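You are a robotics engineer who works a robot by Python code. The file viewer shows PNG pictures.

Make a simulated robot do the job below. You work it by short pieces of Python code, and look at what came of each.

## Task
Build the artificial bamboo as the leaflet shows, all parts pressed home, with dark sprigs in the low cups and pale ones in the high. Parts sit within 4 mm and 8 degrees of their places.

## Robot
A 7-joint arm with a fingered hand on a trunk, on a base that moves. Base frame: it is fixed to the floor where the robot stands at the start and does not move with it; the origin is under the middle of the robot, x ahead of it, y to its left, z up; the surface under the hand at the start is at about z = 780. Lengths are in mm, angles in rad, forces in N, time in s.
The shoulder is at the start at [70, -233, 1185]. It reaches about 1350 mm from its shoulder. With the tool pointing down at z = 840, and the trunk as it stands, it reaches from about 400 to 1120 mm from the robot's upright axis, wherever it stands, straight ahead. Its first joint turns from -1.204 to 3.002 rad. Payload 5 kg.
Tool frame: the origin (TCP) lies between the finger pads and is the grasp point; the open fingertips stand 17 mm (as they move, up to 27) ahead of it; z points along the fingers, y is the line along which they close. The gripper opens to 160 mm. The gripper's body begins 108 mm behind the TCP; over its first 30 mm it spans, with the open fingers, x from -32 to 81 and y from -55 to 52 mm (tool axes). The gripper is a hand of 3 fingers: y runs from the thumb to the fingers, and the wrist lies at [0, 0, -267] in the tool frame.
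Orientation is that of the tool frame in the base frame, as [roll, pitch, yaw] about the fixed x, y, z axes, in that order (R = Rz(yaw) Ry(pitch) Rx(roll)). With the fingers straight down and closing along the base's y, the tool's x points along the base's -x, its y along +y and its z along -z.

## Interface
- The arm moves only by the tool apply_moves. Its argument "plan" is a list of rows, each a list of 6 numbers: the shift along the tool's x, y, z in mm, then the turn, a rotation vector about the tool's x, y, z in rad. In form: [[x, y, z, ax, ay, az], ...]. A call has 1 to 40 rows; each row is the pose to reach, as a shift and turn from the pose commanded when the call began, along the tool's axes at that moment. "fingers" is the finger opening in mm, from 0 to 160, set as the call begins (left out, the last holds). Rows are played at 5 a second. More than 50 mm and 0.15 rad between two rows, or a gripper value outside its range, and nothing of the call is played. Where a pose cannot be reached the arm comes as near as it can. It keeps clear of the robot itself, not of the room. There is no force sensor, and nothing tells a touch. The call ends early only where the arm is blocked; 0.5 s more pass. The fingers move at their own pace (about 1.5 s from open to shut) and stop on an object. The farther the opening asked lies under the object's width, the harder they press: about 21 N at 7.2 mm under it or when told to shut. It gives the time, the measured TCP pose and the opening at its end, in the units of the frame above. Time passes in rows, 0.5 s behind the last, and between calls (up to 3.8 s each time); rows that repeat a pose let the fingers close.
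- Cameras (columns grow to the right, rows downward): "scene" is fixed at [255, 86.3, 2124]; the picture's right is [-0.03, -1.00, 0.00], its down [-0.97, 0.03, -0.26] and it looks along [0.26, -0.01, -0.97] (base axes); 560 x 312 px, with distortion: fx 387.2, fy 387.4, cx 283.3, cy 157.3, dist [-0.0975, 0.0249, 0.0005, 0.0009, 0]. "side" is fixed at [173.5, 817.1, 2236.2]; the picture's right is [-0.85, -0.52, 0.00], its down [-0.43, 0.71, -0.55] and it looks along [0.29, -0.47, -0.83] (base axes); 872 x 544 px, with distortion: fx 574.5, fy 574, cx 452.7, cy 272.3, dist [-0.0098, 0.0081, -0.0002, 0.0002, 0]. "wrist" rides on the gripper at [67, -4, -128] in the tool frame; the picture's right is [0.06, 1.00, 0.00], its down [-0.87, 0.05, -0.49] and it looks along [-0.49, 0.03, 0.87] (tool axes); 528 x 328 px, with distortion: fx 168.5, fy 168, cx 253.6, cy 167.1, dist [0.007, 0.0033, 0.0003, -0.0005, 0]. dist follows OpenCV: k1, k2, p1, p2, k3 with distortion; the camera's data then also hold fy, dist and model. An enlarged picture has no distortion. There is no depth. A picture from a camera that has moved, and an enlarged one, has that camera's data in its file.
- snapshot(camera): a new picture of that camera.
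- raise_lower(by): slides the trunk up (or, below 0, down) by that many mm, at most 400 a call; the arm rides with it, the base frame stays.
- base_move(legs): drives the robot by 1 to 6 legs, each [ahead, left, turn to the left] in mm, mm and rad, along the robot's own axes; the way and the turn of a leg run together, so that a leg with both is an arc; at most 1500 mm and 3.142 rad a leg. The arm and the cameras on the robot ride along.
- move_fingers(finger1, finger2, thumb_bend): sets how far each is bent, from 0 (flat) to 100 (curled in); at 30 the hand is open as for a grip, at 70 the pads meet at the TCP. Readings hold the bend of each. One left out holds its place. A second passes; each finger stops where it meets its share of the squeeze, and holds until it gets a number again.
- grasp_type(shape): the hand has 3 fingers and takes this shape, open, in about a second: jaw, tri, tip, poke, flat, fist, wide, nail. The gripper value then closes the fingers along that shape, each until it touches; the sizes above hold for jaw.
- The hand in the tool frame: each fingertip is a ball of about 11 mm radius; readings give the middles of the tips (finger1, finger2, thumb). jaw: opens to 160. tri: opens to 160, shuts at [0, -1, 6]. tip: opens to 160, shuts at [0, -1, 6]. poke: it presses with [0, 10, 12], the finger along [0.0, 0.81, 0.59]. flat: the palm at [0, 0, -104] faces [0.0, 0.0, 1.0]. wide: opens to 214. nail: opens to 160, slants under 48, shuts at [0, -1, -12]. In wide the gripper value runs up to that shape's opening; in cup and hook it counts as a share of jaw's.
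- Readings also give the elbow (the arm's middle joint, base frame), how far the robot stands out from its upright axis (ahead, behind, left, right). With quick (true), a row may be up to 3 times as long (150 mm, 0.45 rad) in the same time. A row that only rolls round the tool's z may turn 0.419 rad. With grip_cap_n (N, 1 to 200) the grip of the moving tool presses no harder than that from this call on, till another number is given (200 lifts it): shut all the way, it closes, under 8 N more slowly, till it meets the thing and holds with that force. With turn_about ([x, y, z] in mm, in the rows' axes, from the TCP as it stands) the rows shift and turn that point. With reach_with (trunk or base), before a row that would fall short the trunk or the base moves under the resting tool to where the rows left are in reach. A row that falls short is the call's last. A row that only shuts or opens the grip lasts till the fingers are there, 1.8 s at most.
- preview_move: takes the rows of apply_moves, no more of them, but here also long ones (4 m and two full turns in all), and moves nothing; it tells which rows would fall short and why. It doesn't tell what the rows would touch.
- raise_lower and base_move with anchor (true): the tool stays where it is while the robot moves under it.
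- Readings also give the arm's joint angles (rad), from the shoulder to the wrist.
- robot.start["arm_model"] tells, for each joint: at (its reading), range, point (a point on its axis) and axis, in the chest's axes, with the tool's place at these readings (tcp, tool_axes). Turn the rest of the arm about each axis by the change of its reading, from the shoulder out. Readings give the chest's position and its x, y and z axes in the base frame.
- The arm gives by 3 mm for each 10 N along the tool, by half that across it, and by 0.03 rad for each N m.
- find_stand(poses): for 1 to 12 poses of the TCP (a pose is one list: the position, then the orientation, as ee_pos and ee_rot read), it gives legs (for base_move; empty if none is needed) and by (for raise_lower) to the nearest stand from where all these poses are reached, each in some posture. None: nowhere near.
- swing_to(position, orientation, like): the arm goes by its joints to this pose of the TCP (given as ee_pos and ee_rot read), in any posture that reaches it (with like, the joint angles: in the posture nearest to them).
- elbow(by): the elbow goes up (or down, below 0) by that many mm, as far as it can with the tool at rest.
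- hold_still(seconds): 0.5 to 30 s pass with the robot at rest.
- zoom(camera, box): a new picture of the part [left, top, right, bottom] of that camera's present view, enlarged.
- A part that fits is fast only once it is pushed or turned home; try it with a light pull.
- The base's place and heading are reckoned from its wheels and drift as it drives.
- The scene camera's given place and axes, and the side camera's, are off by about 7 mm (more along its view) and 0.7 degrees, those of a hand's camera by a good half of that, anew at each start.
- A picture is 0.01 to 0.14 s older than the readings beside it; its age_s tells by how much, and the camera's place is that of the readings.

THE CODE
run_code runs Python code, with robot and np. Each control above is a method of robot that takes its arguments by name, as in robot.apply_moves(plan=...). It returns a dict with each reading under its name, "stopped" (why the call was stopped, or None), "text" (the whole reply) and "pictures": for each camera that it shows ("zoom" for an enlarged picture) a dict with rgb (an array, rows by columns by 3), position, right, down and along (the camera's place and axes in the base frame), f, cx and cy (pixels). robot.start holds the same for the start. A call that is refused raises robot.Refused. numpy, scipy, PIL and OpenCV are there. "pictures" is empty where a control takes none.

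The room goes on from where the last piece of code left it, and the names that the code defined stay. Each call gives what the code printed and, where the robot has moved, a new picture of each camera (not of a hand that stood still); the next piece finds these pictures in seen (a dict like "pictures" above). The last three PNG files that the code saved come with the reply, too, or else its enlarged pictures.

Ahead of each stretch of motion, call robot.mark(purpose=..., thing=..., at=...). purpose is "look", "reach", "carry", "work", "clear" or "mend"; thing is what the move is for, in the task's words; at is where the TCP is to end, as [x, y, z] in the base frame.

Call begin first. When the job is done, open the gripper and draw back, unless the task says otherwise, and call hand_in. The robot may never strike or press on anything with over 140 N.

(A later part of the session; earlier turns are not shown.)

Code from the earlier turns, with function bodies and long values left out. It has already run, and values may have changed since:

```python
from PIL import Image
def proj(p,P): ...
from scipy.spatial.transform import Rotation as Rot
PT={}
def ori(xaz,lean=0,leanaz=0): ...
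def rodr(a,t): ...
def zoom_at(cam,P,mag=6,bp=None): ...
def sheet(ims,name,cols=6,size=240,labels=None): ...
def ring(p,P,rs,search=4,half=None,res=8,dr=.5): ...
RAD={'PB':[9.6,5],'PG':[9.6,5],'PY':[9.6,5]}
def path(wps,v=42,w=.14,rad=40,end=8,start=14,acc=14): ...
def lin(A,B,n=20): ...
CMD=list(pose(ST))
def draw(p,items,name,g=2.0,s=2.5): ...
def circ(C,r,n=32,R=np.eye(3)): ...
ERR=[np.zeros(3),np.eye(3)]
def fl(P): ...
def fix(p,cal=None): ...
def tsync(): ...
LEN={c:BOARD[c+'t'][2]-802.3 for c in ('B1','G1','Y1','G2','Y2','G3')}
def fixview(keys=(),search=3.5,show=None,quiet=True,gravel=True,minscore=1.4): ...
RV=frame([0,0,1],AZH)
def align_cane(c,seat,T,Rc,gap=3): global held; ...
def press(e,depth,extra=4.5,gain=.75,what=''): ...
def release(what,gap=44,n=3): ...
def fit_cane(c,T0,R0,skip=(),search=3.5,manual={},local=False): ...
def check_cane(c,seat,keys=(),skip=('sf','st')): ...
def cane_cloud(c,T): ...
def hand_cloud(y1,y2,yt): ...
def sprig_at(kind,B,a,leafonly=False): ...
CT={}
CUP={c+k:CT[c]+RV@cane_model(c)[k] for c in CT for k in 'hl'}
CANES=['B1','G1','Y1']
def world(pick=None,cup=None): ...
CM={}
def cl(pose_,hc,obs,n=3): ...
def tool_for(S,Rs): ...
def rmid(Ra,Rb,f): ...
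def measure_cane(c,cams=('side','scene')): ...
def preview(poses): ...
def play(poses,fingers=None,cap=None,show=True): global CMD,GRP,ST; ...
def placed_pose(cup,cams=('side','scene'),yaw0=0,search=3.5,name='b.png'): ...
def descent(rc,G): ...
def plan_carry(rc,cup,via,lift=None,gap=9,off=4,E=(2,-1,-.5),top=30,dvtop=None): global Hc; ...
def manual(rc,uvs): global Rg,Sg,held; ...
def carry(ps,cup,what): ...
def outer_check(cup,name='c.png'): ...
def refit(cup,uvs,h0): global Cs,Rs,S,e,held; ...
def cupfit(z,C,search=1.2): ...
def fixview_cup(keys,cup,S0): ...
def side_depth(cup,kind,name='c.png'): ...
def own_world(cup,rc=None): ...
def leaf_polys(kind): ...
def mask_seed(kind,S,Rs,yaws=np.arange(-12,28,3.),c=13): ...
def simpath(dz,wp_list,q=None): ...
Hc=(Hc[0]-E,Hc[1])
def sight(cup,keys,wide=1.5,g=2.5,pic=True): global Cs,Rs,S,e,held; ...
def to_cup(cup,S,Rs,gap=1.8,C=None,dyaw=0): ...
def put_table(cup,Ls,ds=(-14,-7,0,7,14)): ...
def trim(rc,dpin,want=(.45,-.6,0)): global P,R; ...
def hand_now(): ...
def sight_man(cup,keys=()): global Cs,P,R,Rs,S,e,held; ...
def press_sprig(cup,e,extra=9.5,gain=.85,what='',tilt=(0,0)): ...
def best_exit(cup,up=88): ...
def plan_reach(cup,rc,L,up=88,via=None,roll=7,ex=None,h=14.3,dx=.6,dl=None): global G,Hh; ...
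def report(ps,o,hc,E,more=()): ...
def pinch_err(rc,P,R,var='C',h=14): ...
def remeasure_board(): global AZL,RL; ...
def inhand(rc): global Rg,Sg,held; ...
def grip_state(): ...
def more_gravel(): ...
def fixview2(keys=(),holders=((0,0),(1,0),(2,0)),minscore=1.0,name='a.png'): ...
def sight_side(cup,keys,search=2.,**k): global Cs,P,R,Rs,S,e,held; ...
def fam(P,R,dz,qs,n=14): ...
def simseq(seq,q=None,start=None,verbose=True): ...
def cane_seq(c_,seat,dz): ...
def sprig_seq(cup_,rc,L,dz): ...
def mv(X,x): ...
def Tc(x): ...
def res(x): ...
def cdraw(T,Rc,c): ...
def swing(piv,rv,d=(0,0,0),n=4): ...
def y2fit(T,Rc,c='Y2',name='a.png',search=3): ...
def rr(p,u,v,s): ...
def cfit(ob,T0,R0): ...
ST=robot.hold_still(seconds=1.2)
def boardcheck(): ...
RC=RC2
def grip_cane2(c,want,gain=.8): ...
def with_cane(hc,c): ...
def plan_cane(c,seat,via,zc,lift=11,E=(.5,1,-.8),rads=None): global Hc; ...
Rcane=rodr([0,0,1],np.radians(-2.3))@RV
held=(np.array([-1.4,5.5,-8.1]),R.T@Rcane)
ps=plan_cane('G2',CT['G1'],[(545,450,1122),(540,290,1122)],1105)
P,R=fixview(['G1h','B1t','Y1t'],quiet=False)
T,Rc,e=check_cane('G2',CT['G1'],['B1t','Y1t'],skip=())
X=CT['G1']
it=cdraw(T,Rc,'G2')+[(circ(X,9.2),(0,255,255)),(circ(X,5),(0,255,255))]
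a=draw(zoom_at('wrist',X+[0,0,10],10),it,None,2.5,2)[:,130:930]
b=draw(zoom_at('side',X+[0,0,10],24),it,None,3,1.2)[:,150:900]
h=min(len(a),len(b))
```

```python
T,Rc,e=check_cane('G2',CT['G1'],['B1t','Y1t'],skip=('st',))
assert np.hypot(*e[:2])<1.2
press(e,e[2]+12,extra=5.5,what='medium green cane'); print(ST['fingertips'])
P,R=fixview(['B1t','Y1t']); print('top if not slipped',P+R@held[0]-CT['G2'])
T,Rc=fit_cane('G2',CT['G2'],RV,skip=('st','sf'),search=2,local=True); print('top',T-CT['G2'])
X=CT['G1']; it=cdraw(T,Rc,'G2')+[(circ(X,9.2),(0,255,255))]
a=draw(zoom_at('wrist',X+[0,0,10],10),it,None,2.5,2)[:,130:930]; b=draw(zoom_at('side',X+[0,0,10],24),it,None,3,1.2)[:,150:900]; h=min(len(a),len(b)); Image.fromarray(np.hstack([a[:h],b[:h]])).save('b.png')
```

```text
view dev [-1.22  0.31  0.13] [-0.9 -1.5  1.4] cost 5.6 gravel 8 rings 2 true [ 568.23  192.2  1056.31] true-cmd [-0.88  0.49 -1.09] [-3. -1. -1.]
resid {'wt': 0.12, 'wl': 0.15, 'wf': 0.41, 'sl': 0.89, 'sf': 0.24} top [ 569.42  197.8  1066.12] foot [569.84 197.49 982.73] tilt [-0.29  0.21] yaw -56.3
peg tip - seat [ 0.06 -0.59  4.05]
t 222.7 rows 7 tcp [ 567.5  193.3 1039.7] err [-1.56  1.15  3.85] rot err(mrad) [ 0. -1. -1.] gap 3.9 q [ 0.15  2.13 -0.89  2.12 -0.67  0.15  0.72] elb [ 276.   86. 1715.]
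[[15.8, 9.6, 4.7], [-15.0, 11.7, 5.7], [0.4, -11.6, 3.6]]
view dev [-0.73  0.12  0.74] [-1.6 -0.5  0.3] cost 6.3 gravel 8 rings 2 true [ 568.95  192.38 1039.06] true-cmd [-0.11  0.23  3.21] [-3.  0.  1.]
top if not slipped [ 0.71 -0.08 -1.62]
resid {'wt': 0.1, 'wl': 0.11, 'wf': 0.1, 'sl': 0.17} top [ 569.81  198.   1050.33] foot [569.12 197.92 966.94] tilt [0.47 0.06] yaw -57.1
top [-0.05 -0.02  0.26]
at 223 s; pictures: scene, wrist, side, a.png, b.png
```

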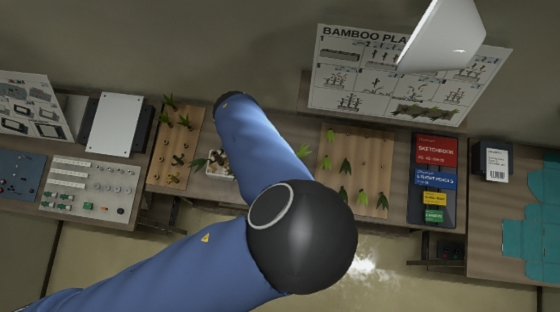

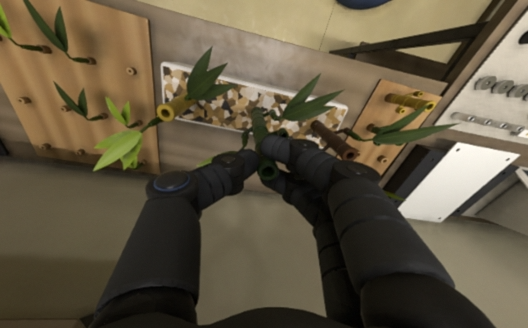

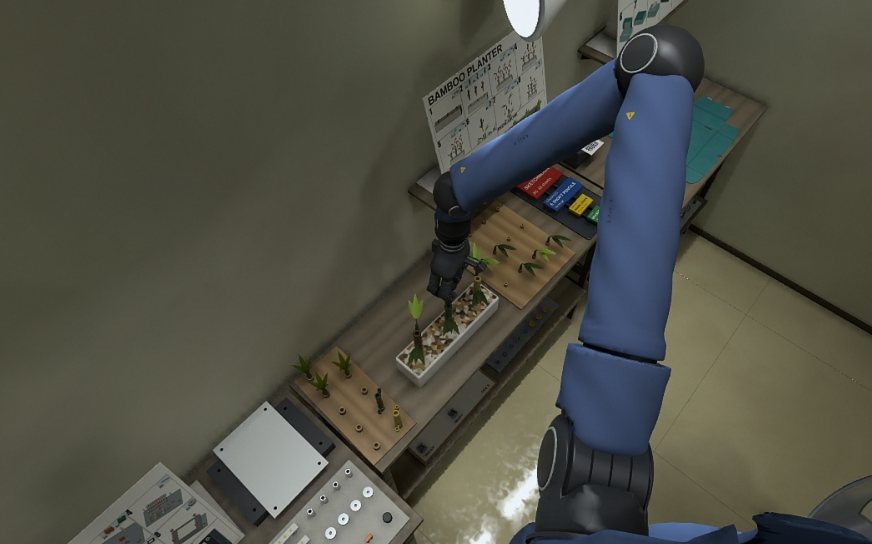

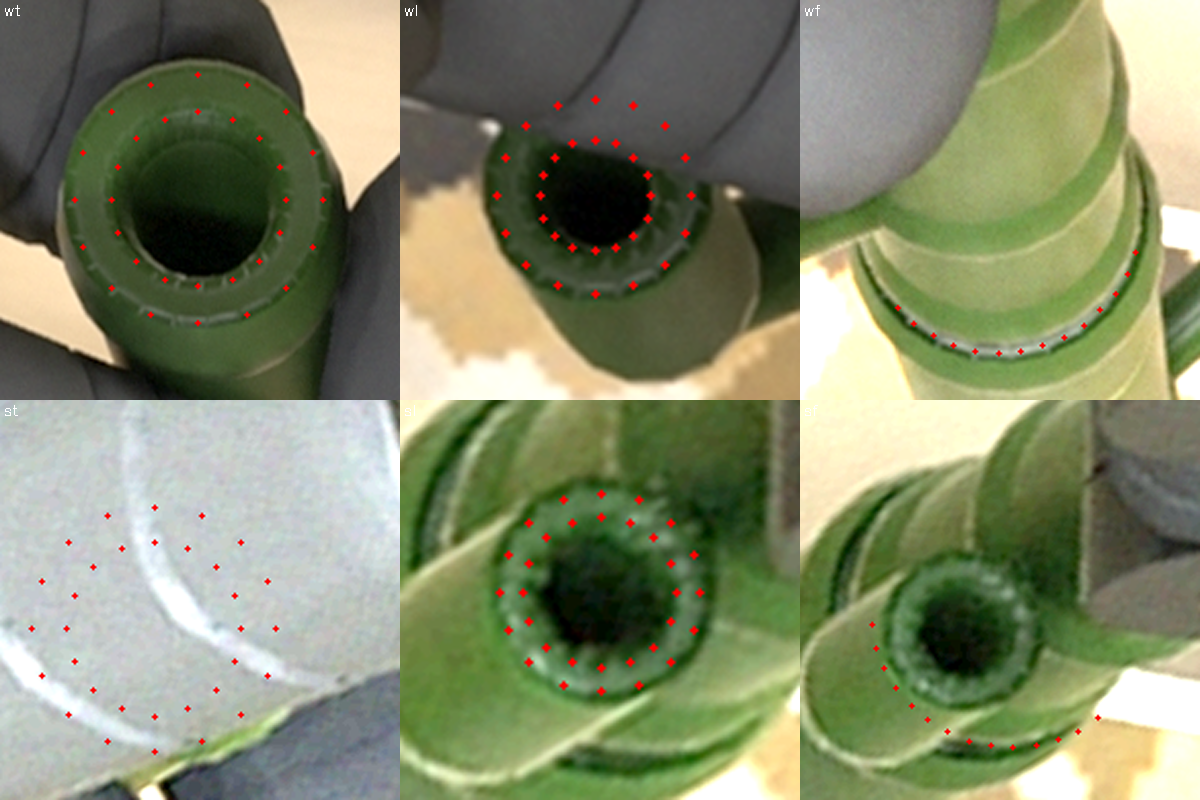

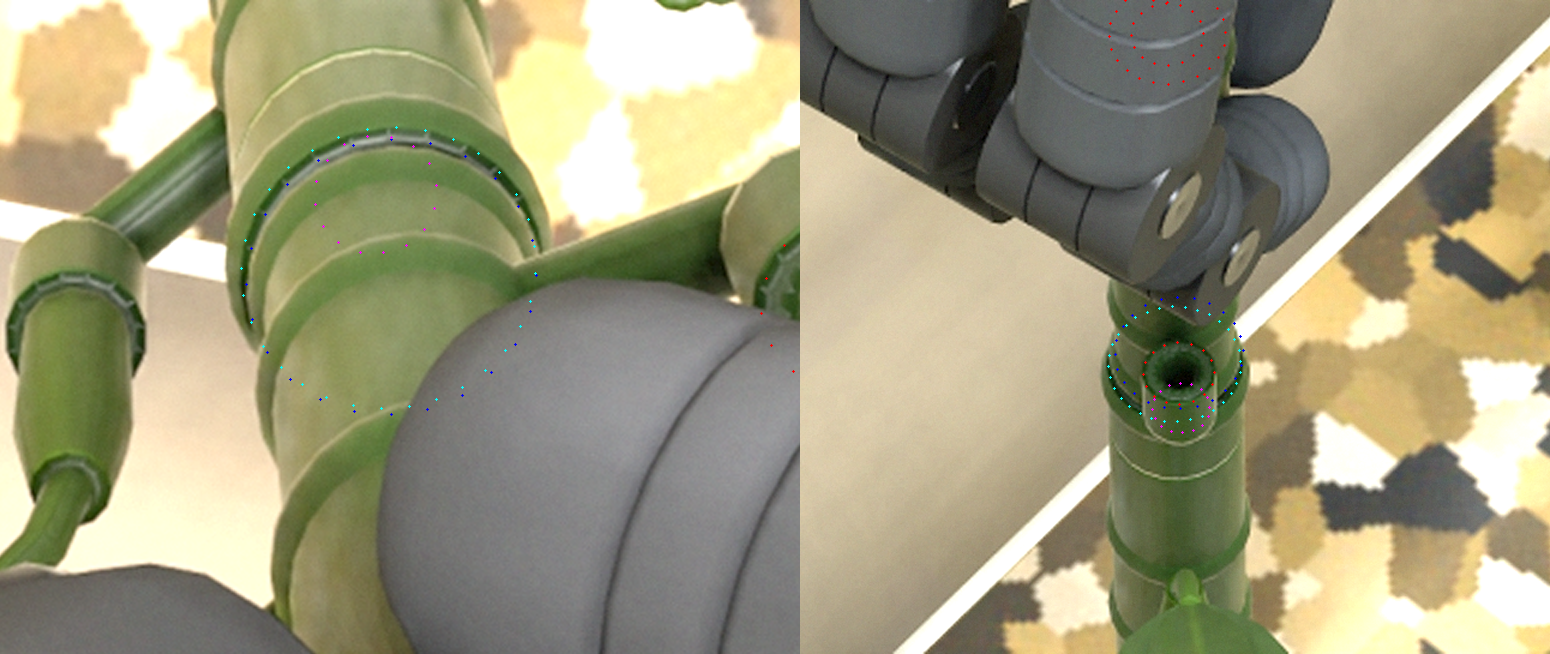

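```python
play([(CMD[0]+[0,0,-2.2],CMD[1])]); print(ST['fingertips'])
release('medium green cane',gap=44,n=3); CANES.append('G2'); print(ST['fingertips'])
P,R=fixview(['B1t','Y1t']); tsync()
c='Y2'; G=PT[c+'t']+[0,0,-8]-RC@[-1.5,5.5,0]; C0,R0=CMD[0].copy(),CMD[1].copy(); Gc=(G-[0,1.6,-1.5],RC)
ps=path([(C0+[0,0,42],R0),(np.array([520,290,1085.]),rmid(R0,RC,.5)),(np.array([520,465,1060.]),RC),(Gc[0]+[0,0,50],RC),Gc],rad=[14,50,50,25],v=46,start=8,end=6)
o={k:v for k,v in world().items() if isinstance(k,str)}; o['G3']=cane_cloud('G3',PT['G3t']); o['Y2']=cane_cloud('Y2',PT['Y2t'])
report(ps,o,hand_cloud(34,34,-35),ERR[0])
```

```text
t 223.1 rows 1 tcp [ 568.9  192.9 1038.7] err [-0.16  0.75  5.05] rot err(mrad) [ 0. -3. -1.] gap 4.4 q [ 0.15  2.12 -0.89  2.12 -0.67  0.15  0.72] elb [ 278.   87. 1713.]
[[14.3, 8.5, 5.4], [-14.7, 10.4, 5.5], [0.4, -11.6, 3.6]]
t 224.1 rows 3 tcp [ 567.3  193.  1041.7] err [-1.76  0.85  0.35] rot err(mrad) [-3. -1. -2.] gap 44.7 q [ 0.16  2.13 -0.89  2.13 -0.67  0.16  0.72] elb [ 277.   92. 1717.]
[[14.5, 33.2, 6.1], [-15.1, 32.2, 6.3], [-0.3, -33.5, 4.8]]
view dev [-1.19  0.58 -1.03] [ 0.2 -2.4 -1. ] cost 2.8 gravel 7 rings 1 true [ 569.34  192.96 1041.21] true-cmd [ 0.29  0.81 -0.13] [-5. -0. -0.]
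15 rows [('B1l', (2.0, 'th', 10)), ('Y2', (12.2, 'f2t', 13)), ('G2', (13.8, 'tht', 0)), ('G3', (39.6, 'f2t', 14)), ('B1h', (40.6, 'f2t', 0)), ('G1h', (41.4, 'tht', 0))]
('arm clearance', 105, 8, 'q end', array([-1.05,  2.05,  0.24,  2.25, -0.73, -0.29,  1.46]), 'marg', 0.06)
every row is in reach
at 224 s; pictures: scene, wrist, side, 2968_zoom.png, 2969_zoom.png, 2970_zoom.png
```

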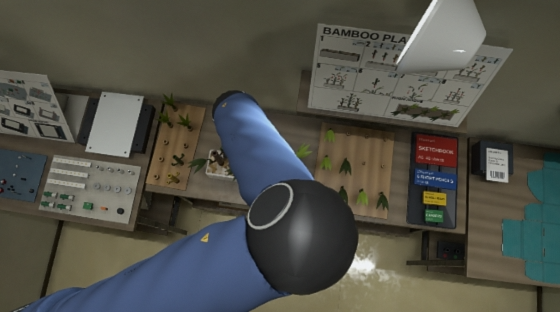

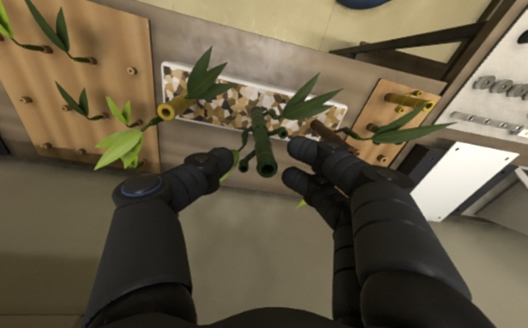

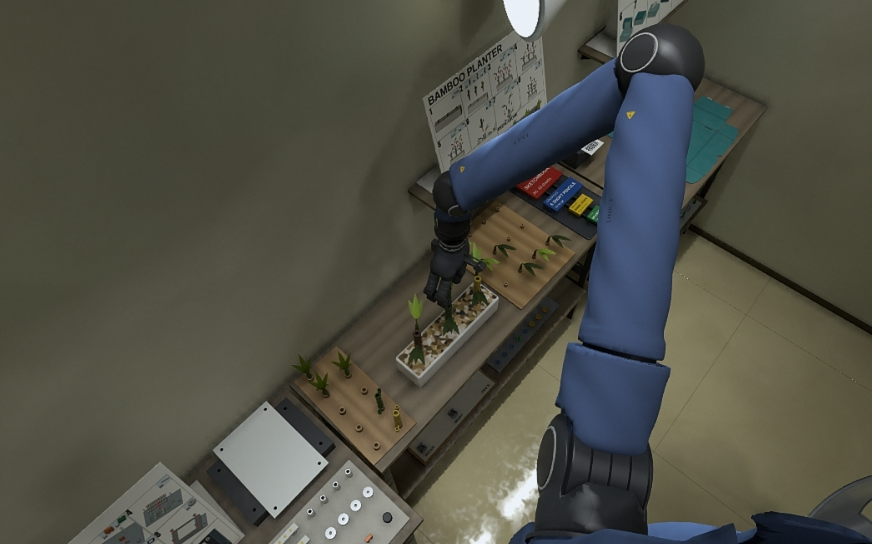

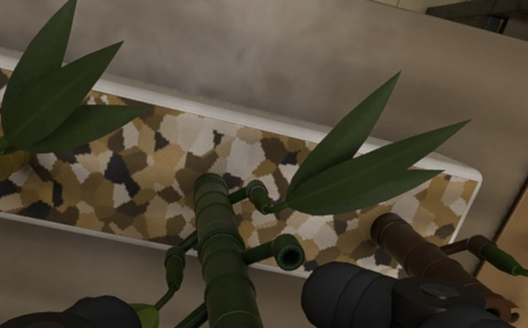

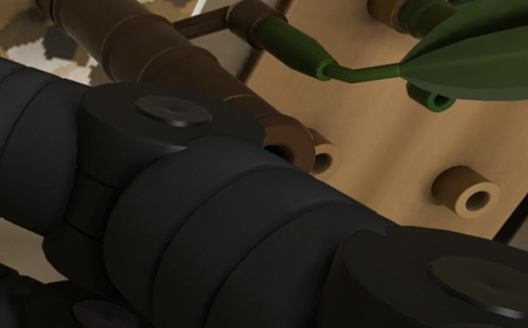

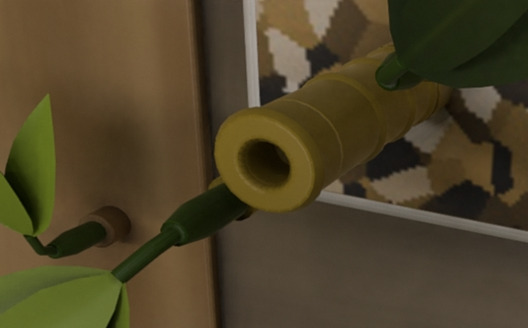

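```python
Sx,Rx=placed_pose('B1l',('side','scene','wrist'),-2.4,3.5,None)
print([np.round(Sx+Rx@CM['dark'][f'tip{i}']) for i in range(3)])
o['B1l']=sprig_at('dark',CUP['B1l'],121.6)
for yaw in (167.1,150,135,185):
    Rr=ori(yaw); g=PT['Y2t']+[0,0,-8]-Rr@[-1.5,5.5,0]
    print(yaw,[ (dz,cl((g+[0,0,dz],Rr),hand_cloud(34,34,-35),{'B1l':o['B1l']},1)[0][1:]) for dz in (0,15,30,50,75,100,130)])
```

```text
resid [('tip0', 0.33), ('tip1', 0.83), ('tip2', 0.49), ('tip0', 1.07), ('tip1', 1.27), ('tip1', 0.52), ('tip2', 0.65), ('pt', 0.08)] seat [577.39 331.23 927.88] tilt [ 0.21 -0.93] yaw 121.5 peg sd [0.22 0.21 0.38]
B1l seat-cup [ 0.09 -0.08 -3.14]
[array([561., 396., 980.]), array([ 541.,  390., 1004.]), array([526., 375., 980.])]
167.1 [(0, (18.0, 'palm')), (15, (21.1, 'palm')), (30, (21.6, 'th')), (50, (13.9, 'th')), (75, (1.9, 'th')), (100, (13.7, 'th')), (130, (24.8, 'th'))]
150 [(0, (24.1, 'palm')), (15, (27.0, 'palm')), (30, (32.9, 'th')), (50, (27.5, 'th')), (75, (22.4, 'th')), (100, (28.7, 'th')), (130, (33.9, 'th'))]
135 [(0, (32.8, 'palm')), (15, (35.3, 'palm')), (30, (40.9, 'palm')), (50, (45.0, 'th')), (75, (42.1, 'th')), (100, (45.0, 'th')), (130, (46.1, 'th'))]
185 [(0, (18.0, 'palm')), (15, (13.6, 'th')), (30, (7.0, 'th')), (50, (-4.4, 'th')), (75, (3.9, 'th')), (100, (14.7, 'th')), (130, (25.1, 'th'))]
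at 224 s; pictures: 2986_zoom.png, 2987_zoom.png, 2988_zoom.png
```

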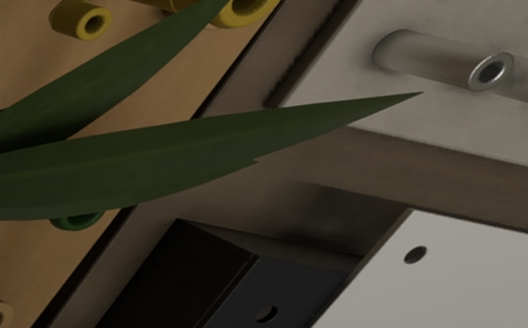

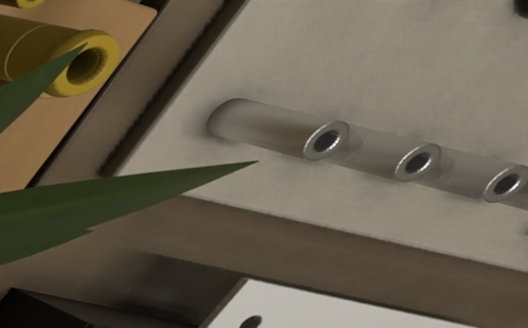

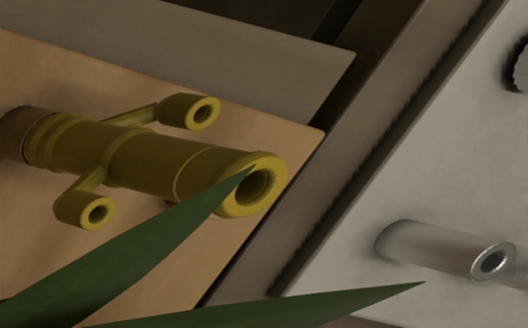

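```python
yl=RC[:,1]
ps=path([(C0+[0,0,42],R0),(np.array([530,290,1085.]),rmid(R0,RC,.5)),(np.array([548,500,1075.]),RC),(Gc[0]+30*yl+[0,0,75],RC),(Gc[0]+[0,0,30],RC),Gc],rad=[14,50,50,22,10],v=46,start=8,end=6)
report(ps,o,hand_cloud(34,34,-35),ERR[0]); assert preview(ps).startswith('every row')
fine=[x for a,b in zip(ps,ps[1:]) for x in lin(a,b,3)]; assert min(cl(x,hand_cloud(34,34,-35),o)[0][1] for x in fine)>7
robot.mark(purpose='reach',thing='medium yellow cane',at=fl(G)); play(ps)
P,R=fixview(['Y2t','G3t','Y2l','G3l','G3h','B1hold','G1hold','Y1hold'],show='b.png',quiet=False); print('top in tool',R.T@(PT[c+'t']-P),ST['fingertips'])
ims,lb=measure_cane('G2'); sheet(ims,'a.png',6,200,lb)
```

```text
16 rows [('Y2', (12.2, 'f2t', 14)), ('G2', (13.8, 'f2t', 0)), ('B1l', (17.3, 'palm', 15)), ('G3', (39.6, 'f2t', 15)), ('B1h', (40.7, 'f2t', 0)), ('G1h', (41.5, 'tht', 0))]
('arm clearance', 119, 7, 'q end', array([-1.04,  2.07,  0.22,  2.25, -0.71, -0.29,  1.47]), 'marg', 0.09)
every row is in reach
t 228.0 rows 16 tcp [545.8 476.2 875. ] err [0.53 0.67 0.44] rot err(mrad) [ 1. -2.  3.] gap 44.7 q [-1.    2.18  0.1   2.27 -0.58 -0.28  1.5 ] elb [ 556.  231. 1590.]
Y2t [0.25 1.05 0.  ] (array([7.7, 4.7]), np.float64(1.37))
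G3t [1.55 1.25 0.  ] (array([6.4, 5.1]), np.float64(1.51))
Y2l [0.05 1.5  0.  ] (array([4.4, 2.8]), np.float64(1.7))
G3l [0.55 1.45 0.  ] (array([4.4, 2.8]), np.float64(1.87))
G3h [0.8 1.2 0. ] (array([4.4, 2.4]), np.float64(1.64))
B1hold [1.4  1.75 0.  ] (array([8.9, 4.9]), np.float64(2.07))
G1hold [0.55 0.35 0.  ] (array([8.2, 4.2]), np.float64(0.61))
Y1hold [-1.65 -0.9   0.  ] (array([8.3, 5.2]), np.float64(0.19))
view dev [-0.81  0.86  0.93] [ 3.1 -1.2 -1.6] cost 84.2 gravel 6 rings 5 true [546.95 477.19 874.01] true-cmd [ 1.67  1.66 -0.56] [-2.  2.  3.]
top in tool [ 0.12  5.05 -7.07] [[14.5, 33.2, 6.1], [-15.1, 32.2, 6.3], [-0.3, -33.5, 4.8]]
G2t side [-0.1  0.   0. ] (array([7.6, 5.1]), np.float64(1.77))
G2h side [-0.45  0.25  0.  ] (array([4.3, 2.7]), np.float64(1.49))
G2l side [0.3 0.  0. ] (array([4.6, 2.8]), np.float64(1.85))
G2t scene [-0.25 -0.4   0.  ] (array([7.6, 5.3]), np.float64(2.03))
G2h scene [-0.6  -0.25  0.  ] (array([4.3, 2.9]), np.float64(2.12))
G2l scene [ 0.2 -0.3  0. ] (array([4.3, 3. ]), np.float64(2.25))
G2 shift [ 0.03 -0.05 -0.44] rot deg [ 0.13 -0.04 -0.58] n 6
at 228 s; pictures: scene, wrist, side, b.png, a.png
```

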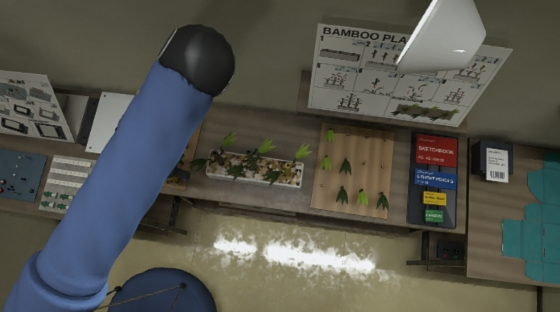

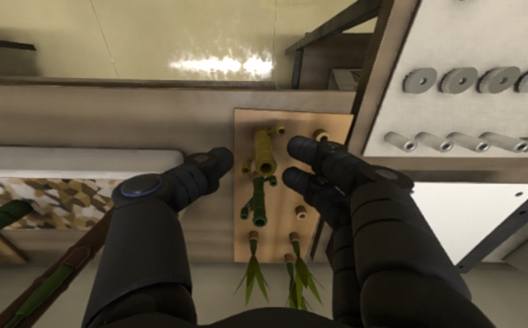

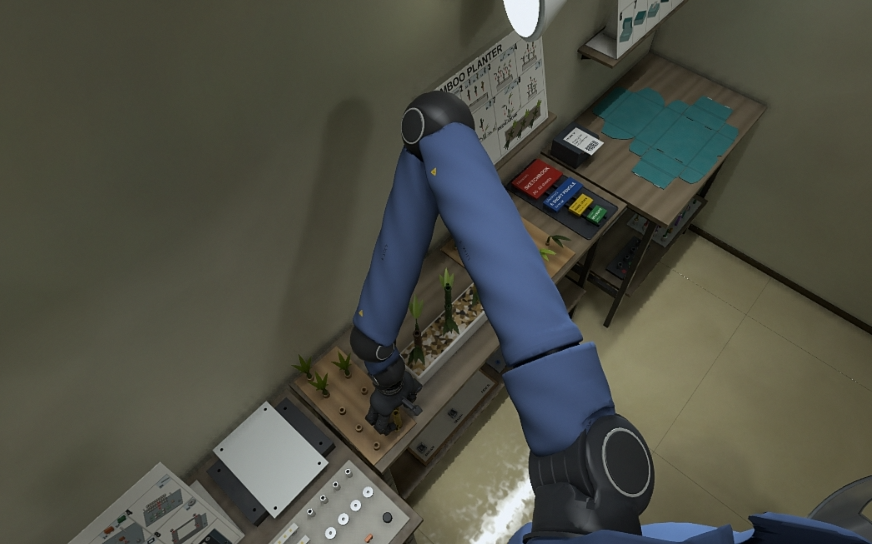

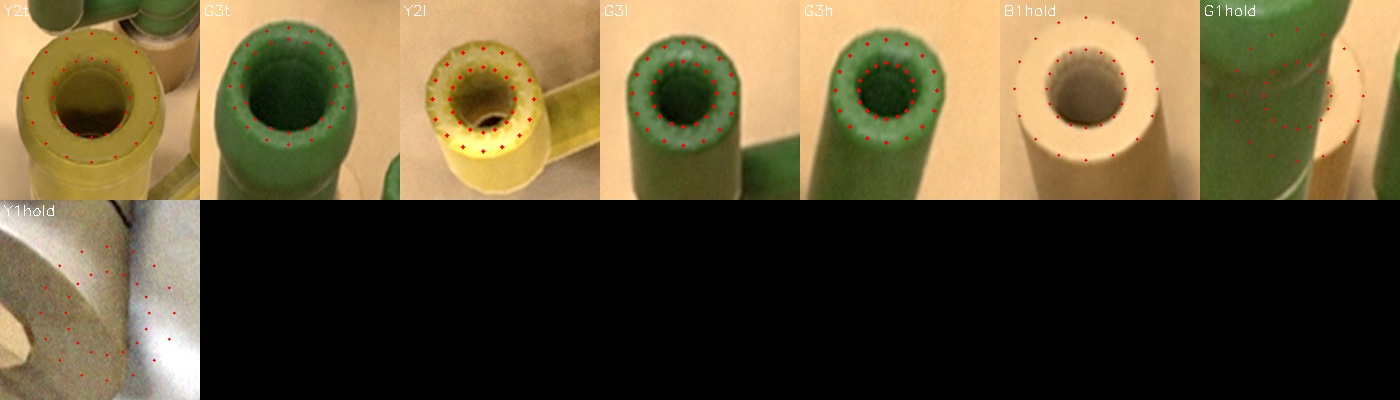

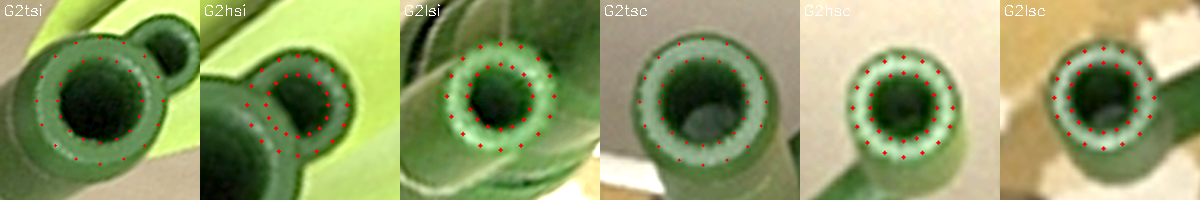

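```python
for k in 'hl': CUP['G2'+k]=PT['G2'+k].copy()
CT['G2']=PT['G2t'].copy(); dG=CT['G2']+[0,0,LEN['G3']]-CT['G3']; CT['G3']+=dG; CUP['G3h']+=dG; CUP['G3l']+=dG
P,R=fixview([]); shs=[]
for k in ['Y2t','Y2h','Y2l','G3t','G3l','G3h','B1hold']:
    Q,uv,v=ring(zoom_at('wrist',PT[k],6),PT[k],RAD[k],3); print(k,Q-PT[k],ring.last[1])
    if k=='Y2t': Qt=Q
for k in ['B1hold','Y1hold','G1hold']:
    Q,uv,v=ring(zoom_at('side',PT[k],6),PT[k],RAD[k],3); print(k,'side',Q-PT[k],ring.last[1])
PT['Y2t']=Qt; print('top in tool',R.T@(Qt-P))
grip_cane2('Y2',[-1.5,5.6,-8.3])
P,R=fixview([]); Q,uv,v=ring(zoom_at('wrist',PT['Y2t'],6),PT['Y2t'],RAD['Y2t'],3.5); topT=R.T@(Q-P); print('top moved',Q-PT['Y2t'],'in tool',topT)
Ql,uv,v=ring(zoom_at('side',PT['Y2l'],6),PT['Y2l'],RAD['Y2l'],5); print('low cup',Ql-PT['Y2l'],ring.last)
draw(zoom_at('wrist',PT['Y2t']-[0,0,15],3.5),[],'a.png',2.5,2.2);
```

```text
view dev [ 0.04  1.09 -0.69] [3.6 1.1 0.1] cost 75.3 gravel 6 rings 0 true [546.48 478.46 875.5 ] true-cmd [1.21 2.93 0.94] [1. 2. 3.]
Y2t [0.25 1.1  0.  ] 1.36
Y2h [0.45 1.2  0.  ] 1.63
Y2l [0.05 1.5  0.  ] 1.72
G3t [1.55 1.25 0.  ] 1.53
G3l [0.55 1.45 0.  ] 1.9
G3h [0.85 1.2  0.  ] 1.65
B1hold [1.4  1.75 0.  ] 2.04
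B1hold side [-0.5  -0.35  0.  ] 2.18
Y1hold side [-0.6 -0.5  0. ] 2.17
G1hold side [-0.5  -0.15  0.  ] 2.0
top in tool [-0.62  5.06 -5.56]
t 229.8 rows 7 tcp [543.2 477.1 873.4] err [-1.28  1.84  1.03] rot err(mrad) [ 3. -3.  3.] gap 4.2 q [-1.    2.18  0.1   2.27 -0.58 -0.29  1.5 ] elb [ 559.  231. 1583.]
[[15.0, 11.3, 7.3], [-15.0, 13.3, 5.8], [0.3, -17.5, 6.0]]
view dev [ 0.55 -0.03  1.28] [ 1.8  1.4 -0. ] cost 1.5 gravel 5 rings 0 true [544.73 478.08 872.92] true-cmd [0.25 2.82 0.54] [1. 1. 3.]
top moved [-1.7 -3.   0. ] in tool [-1.25  2.52 -8.15]
low cup [ 1.1 -1.3  0. ] (array([4.6, 3.4]), np.float64(0.94))
at 230 s; pictures: scene, wrist, side, a.png
```

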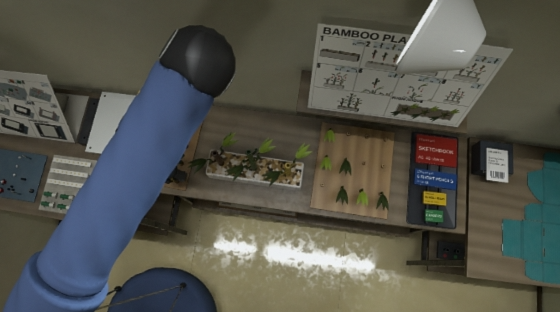

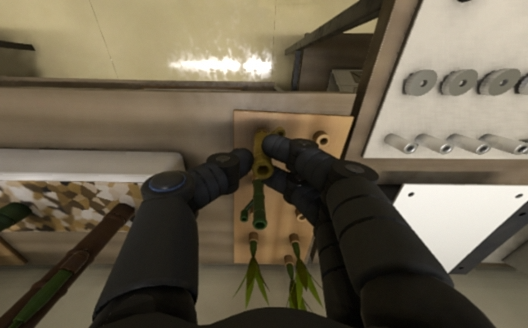

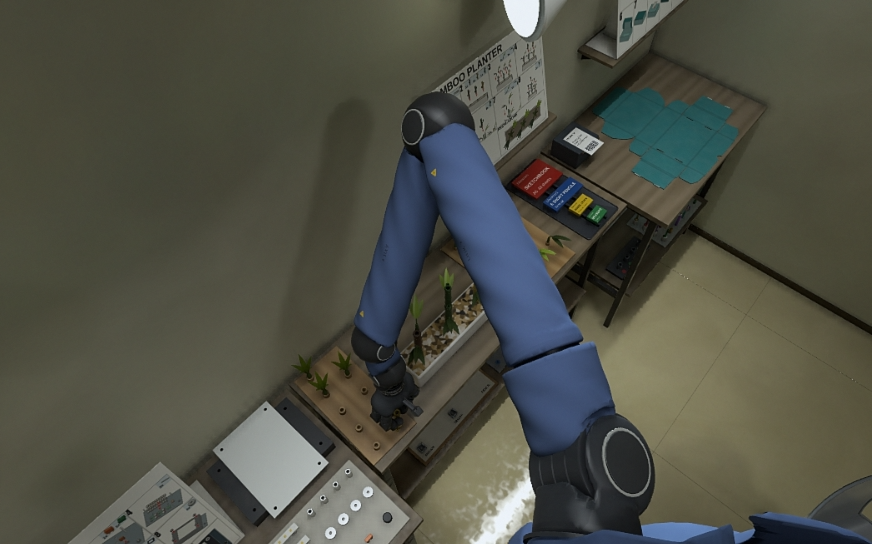

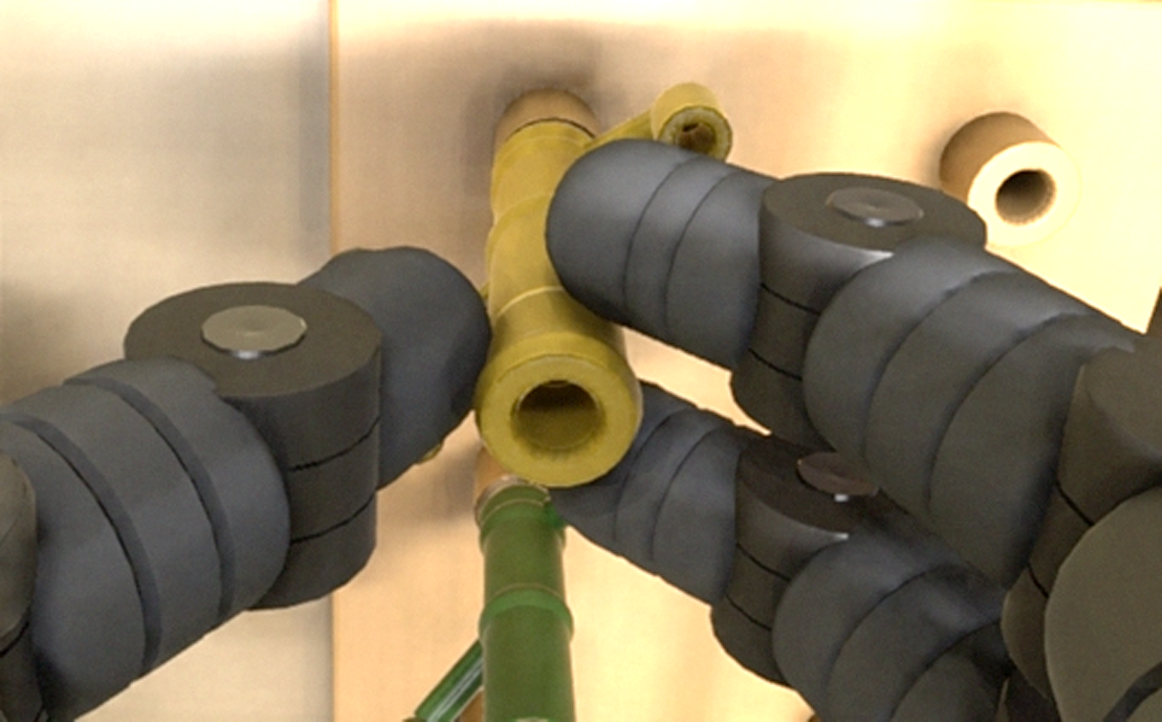

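```python
held=(np.array([-1.25,2.5,-8.15]),R.T@rodr([0,0,1],np.radians(-4))@RV); c='Y2'; E=np.array([.5,.5,-.8])
H,RB=tool_for(CT['Y1']+[0,0,LEN[c]+12+11],RV); Hc=(H-E,RB); C0,R0=CMD[0].copy(),CMD[1].copy()
W=[(C0+[1,1,22],R0),(C0+32*yl+[0,0,75],R0),(C0+32*yl+[0,0,215],R0),(np.array([522,400,1118.]),RB),(np.array([505,200,1112.]),RB),(np.r_[Hc[0][:2],1092],RB),Hc]
ps=path(W,rad=[8,25,50,50,60,25],v=44,start=8,end=6,acc=12)
o={k:v for k,v in world().items() if isinstance(k,str)}; o['B1l']=sprig_at('dark',CUP['B1l'],121.6); o['G3']=cane_cloud('G3',PT['G3t']); report(ps,o,with_cane(hand_now(),c),E)
```

```text
20 rows [('board', (4.4, 'cane', 0)), ('Y1', (8.3, 'cane', 19)), ('B1l', (16.9, 'palm', 0)), ('Y1h', (20.8, 'cane', 19)), ('G3', (35.4, 'f2t', 0)), ('Y1l', (35.4, 'cane', 19))]
('arm clearance', 78, 19, 'q end', array([ 0.23,  2.16, -1.07,  1.98, -0.65,  0.26,  0.66]), 'marg', 0.06)
every row is in reach
at 230 s; pictures: scene, wrist, side
```

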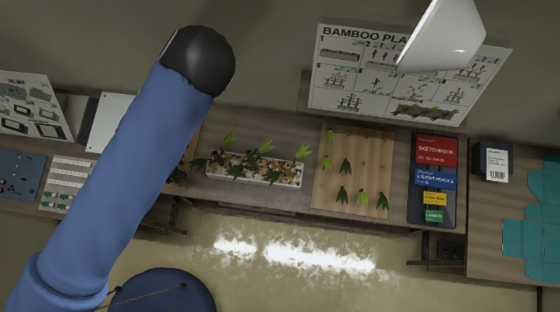

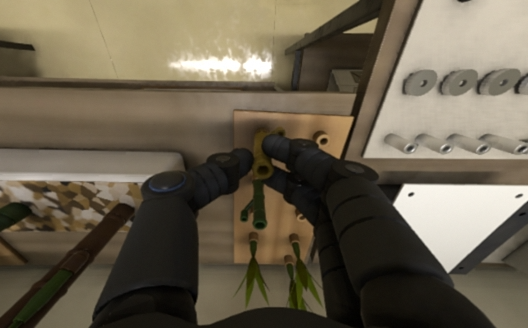

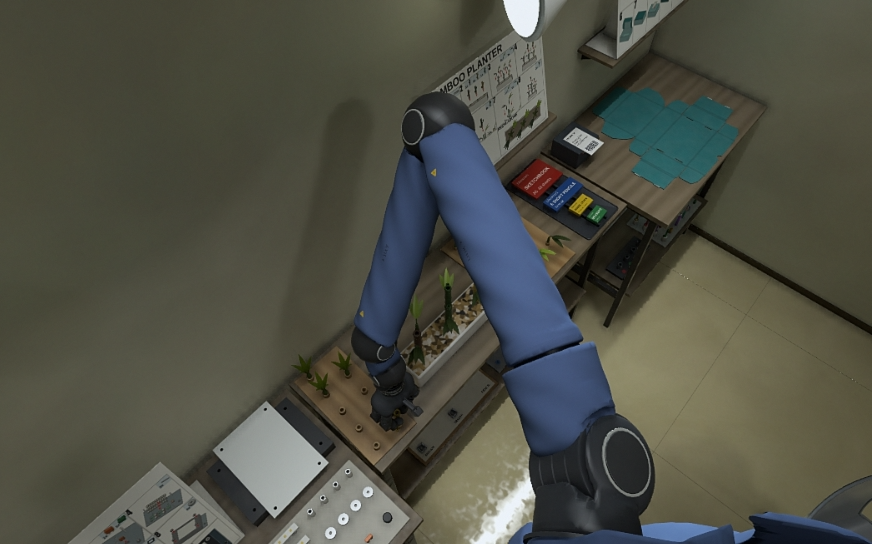

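```python
robot.mark(purpose='carry',thing='medium yellow cane',at=fl(tool_for(CT['Y2'],RV)[0])); play(ps); print(ST['fingertips'])
P,R=fixview(['G2t','G2l','B1t'],quiet=False)
T,Rc=fit_cane('Y2',P+R@held[0],R@held[1])
X=CT['Y1']; it=cdraw(T,Rc,'Y2')+[(circ(X,9.2),(0,255,255)),(circ(X,5),(0,255,255))]
def canepic(X,it,name='b.png',up=14):
    a=draw(zoom_at('wrist',X+[0,0,up],8),it,None,2.2,2)[:,130:930]; b=draw(zoom_at('side',X+[0,0,up+10],20),it,None,2.6,1.2)[:,150:900]; h=min(len(a),len(b)); Image.fromarray(np.hstack([a[:h],b[:h]])).save(name)
canepic(X,it)
```

```text
t 234.5 rows 20 tcp [ 545.1   82.3 1052.7] err [-1.35  0.37  0.82] rot err(mrad) [-1.  2. -7.] gap 3.1 q [ 0.17  2.19 -1.06  2.   -0.59  0.26  0.7 ] elb [ 262.  101. 1746.]
[[14.8, 8.9, 5.9], [-14.7, 10.8, 5.7], [-0.1, -12.5, 3.9]]
G2t [-0.15  1.    0.  ] (array([7.7, 4.6]), np.float64(1.56))
G2l [0.   0.55 0.  ] (array([4.4, 2.4]), np.float64(1.85))
B1t [0.25 1.   0.  ] (array([9. , 4.6]), np.float64(1.6))
view dev [-2.19  1.25  0.97] [1.7 1.2 0.8] cost 26.4 gravel 9 rings 3 true [ 546.43   81.65 1050.79] true-cmd [-0.02 -0.29 -1.09] [-3.  2. -5.]
resid {'wt': 1.27, 'wl': 0.22, 'wf': 1.75, 'st': 1.03, 'sl': 0.95, 'sf': 0.19} top [ 548.09   86.38 1060.06] foot [546.54  83.44 984.67] tilt [1.17 2.23] yaw -63.7
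at 234 s; pictures: scene, wrist, side, a.png, b.png
```

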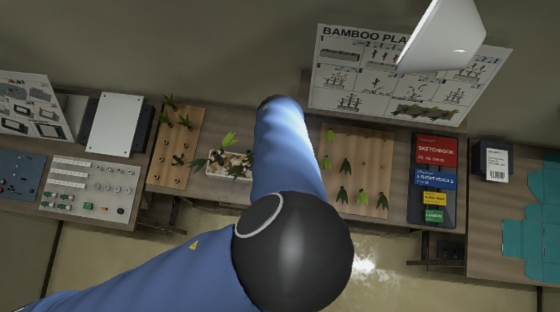

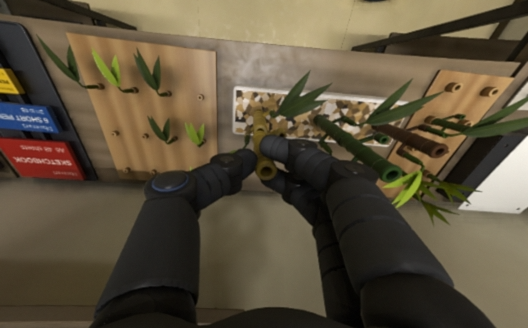

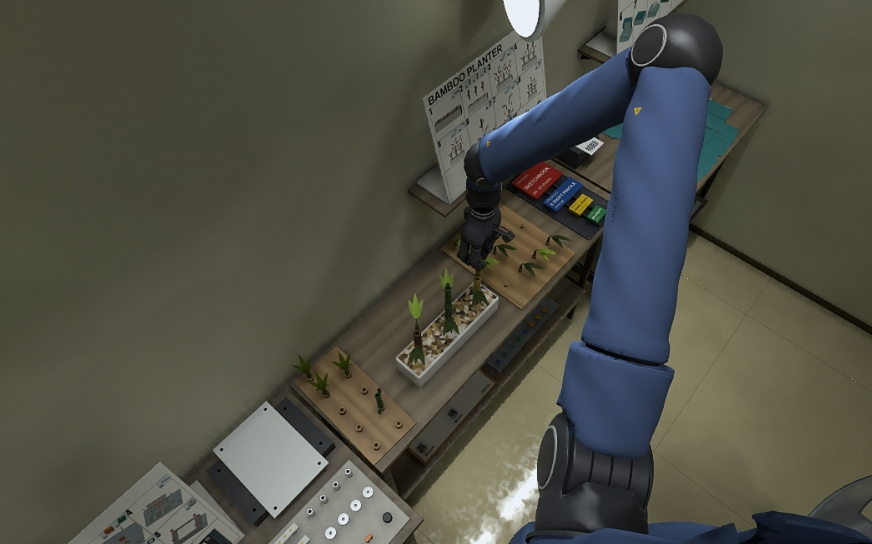

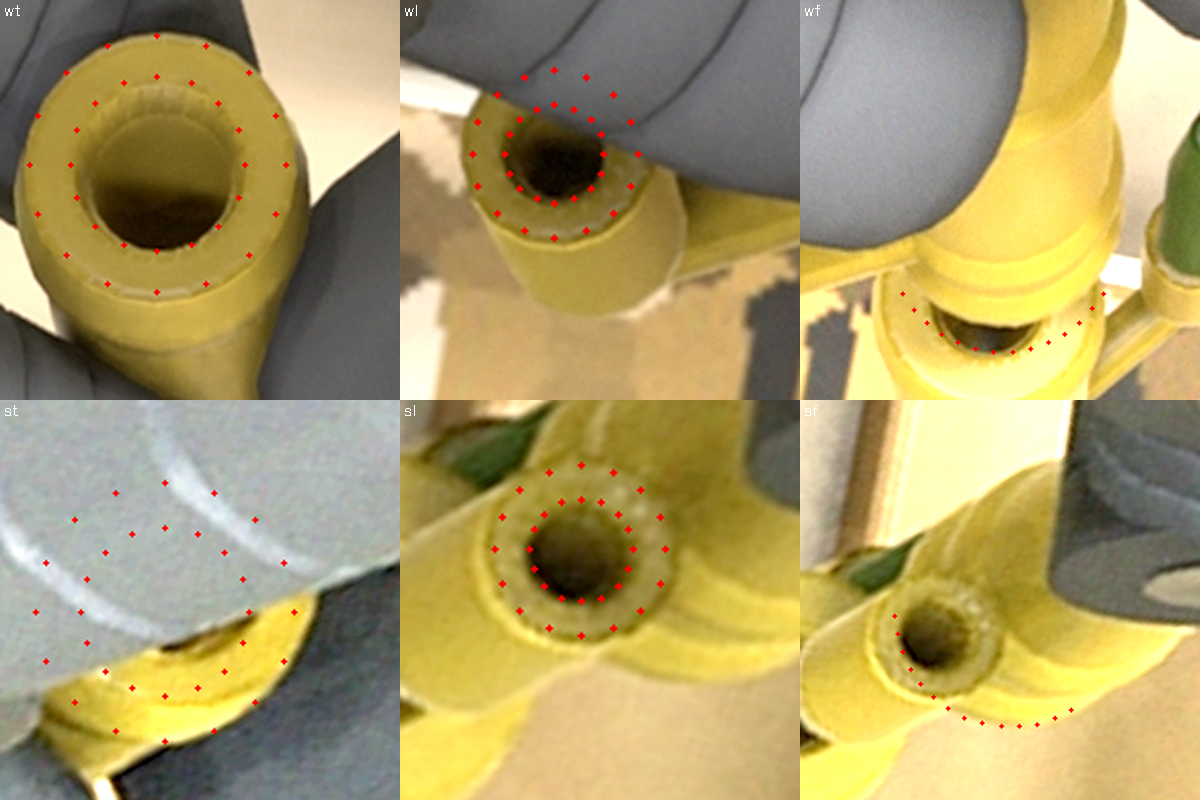

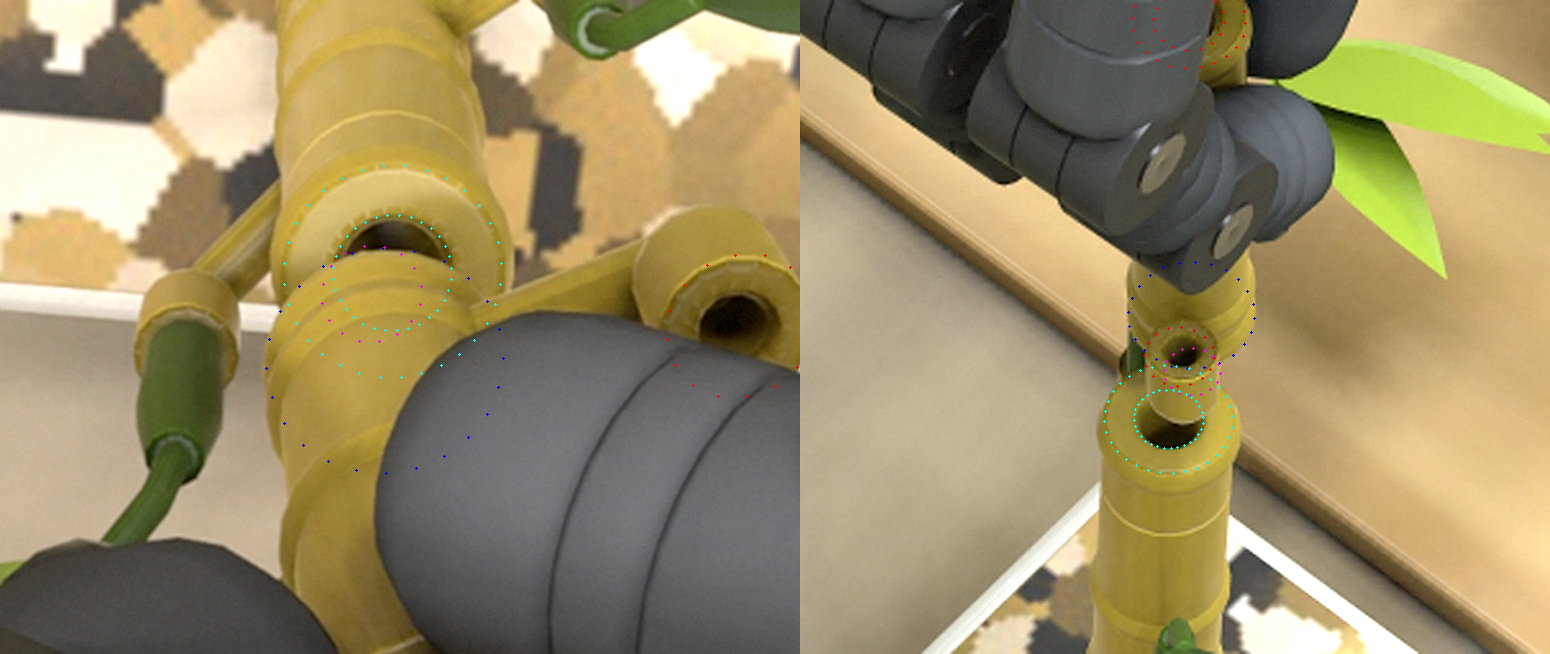

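```python
T,Rc=fit_cane('Y2',T+[.8,.8,0],Rot.from_rotvec([0,np.radians(.3),0]).as_matrix()@Rc,skip=('st',),search=1.5,local=True)
print('in tool',R.T@(T-P),'peg',T+Rc@[0,0,-LEN['Y2']-12]-CT['Y1'])
canepic(CT['Y1'],cdraw(T,Rc,'Y2')+[(circ(CT['Y1'],9.2),(0,255,255)),(circ(CT['Y1'],5),(0,255,255))])
```

```text
resid {'wt': 0.09, 'wl': 0.07, 'wf': 0.05, 'sl': 0.31, 'sf': 0.13} top [ 549.51   86.39 1060.35] foot [546.68  83.57 984.99] tilt [2.15 2.14] yaw -62.0
in tool [-2.27  5.14 -9.58] peg [-2.47 -1.71 12.25]
at 234 s; pictures: a.png, b.png
```

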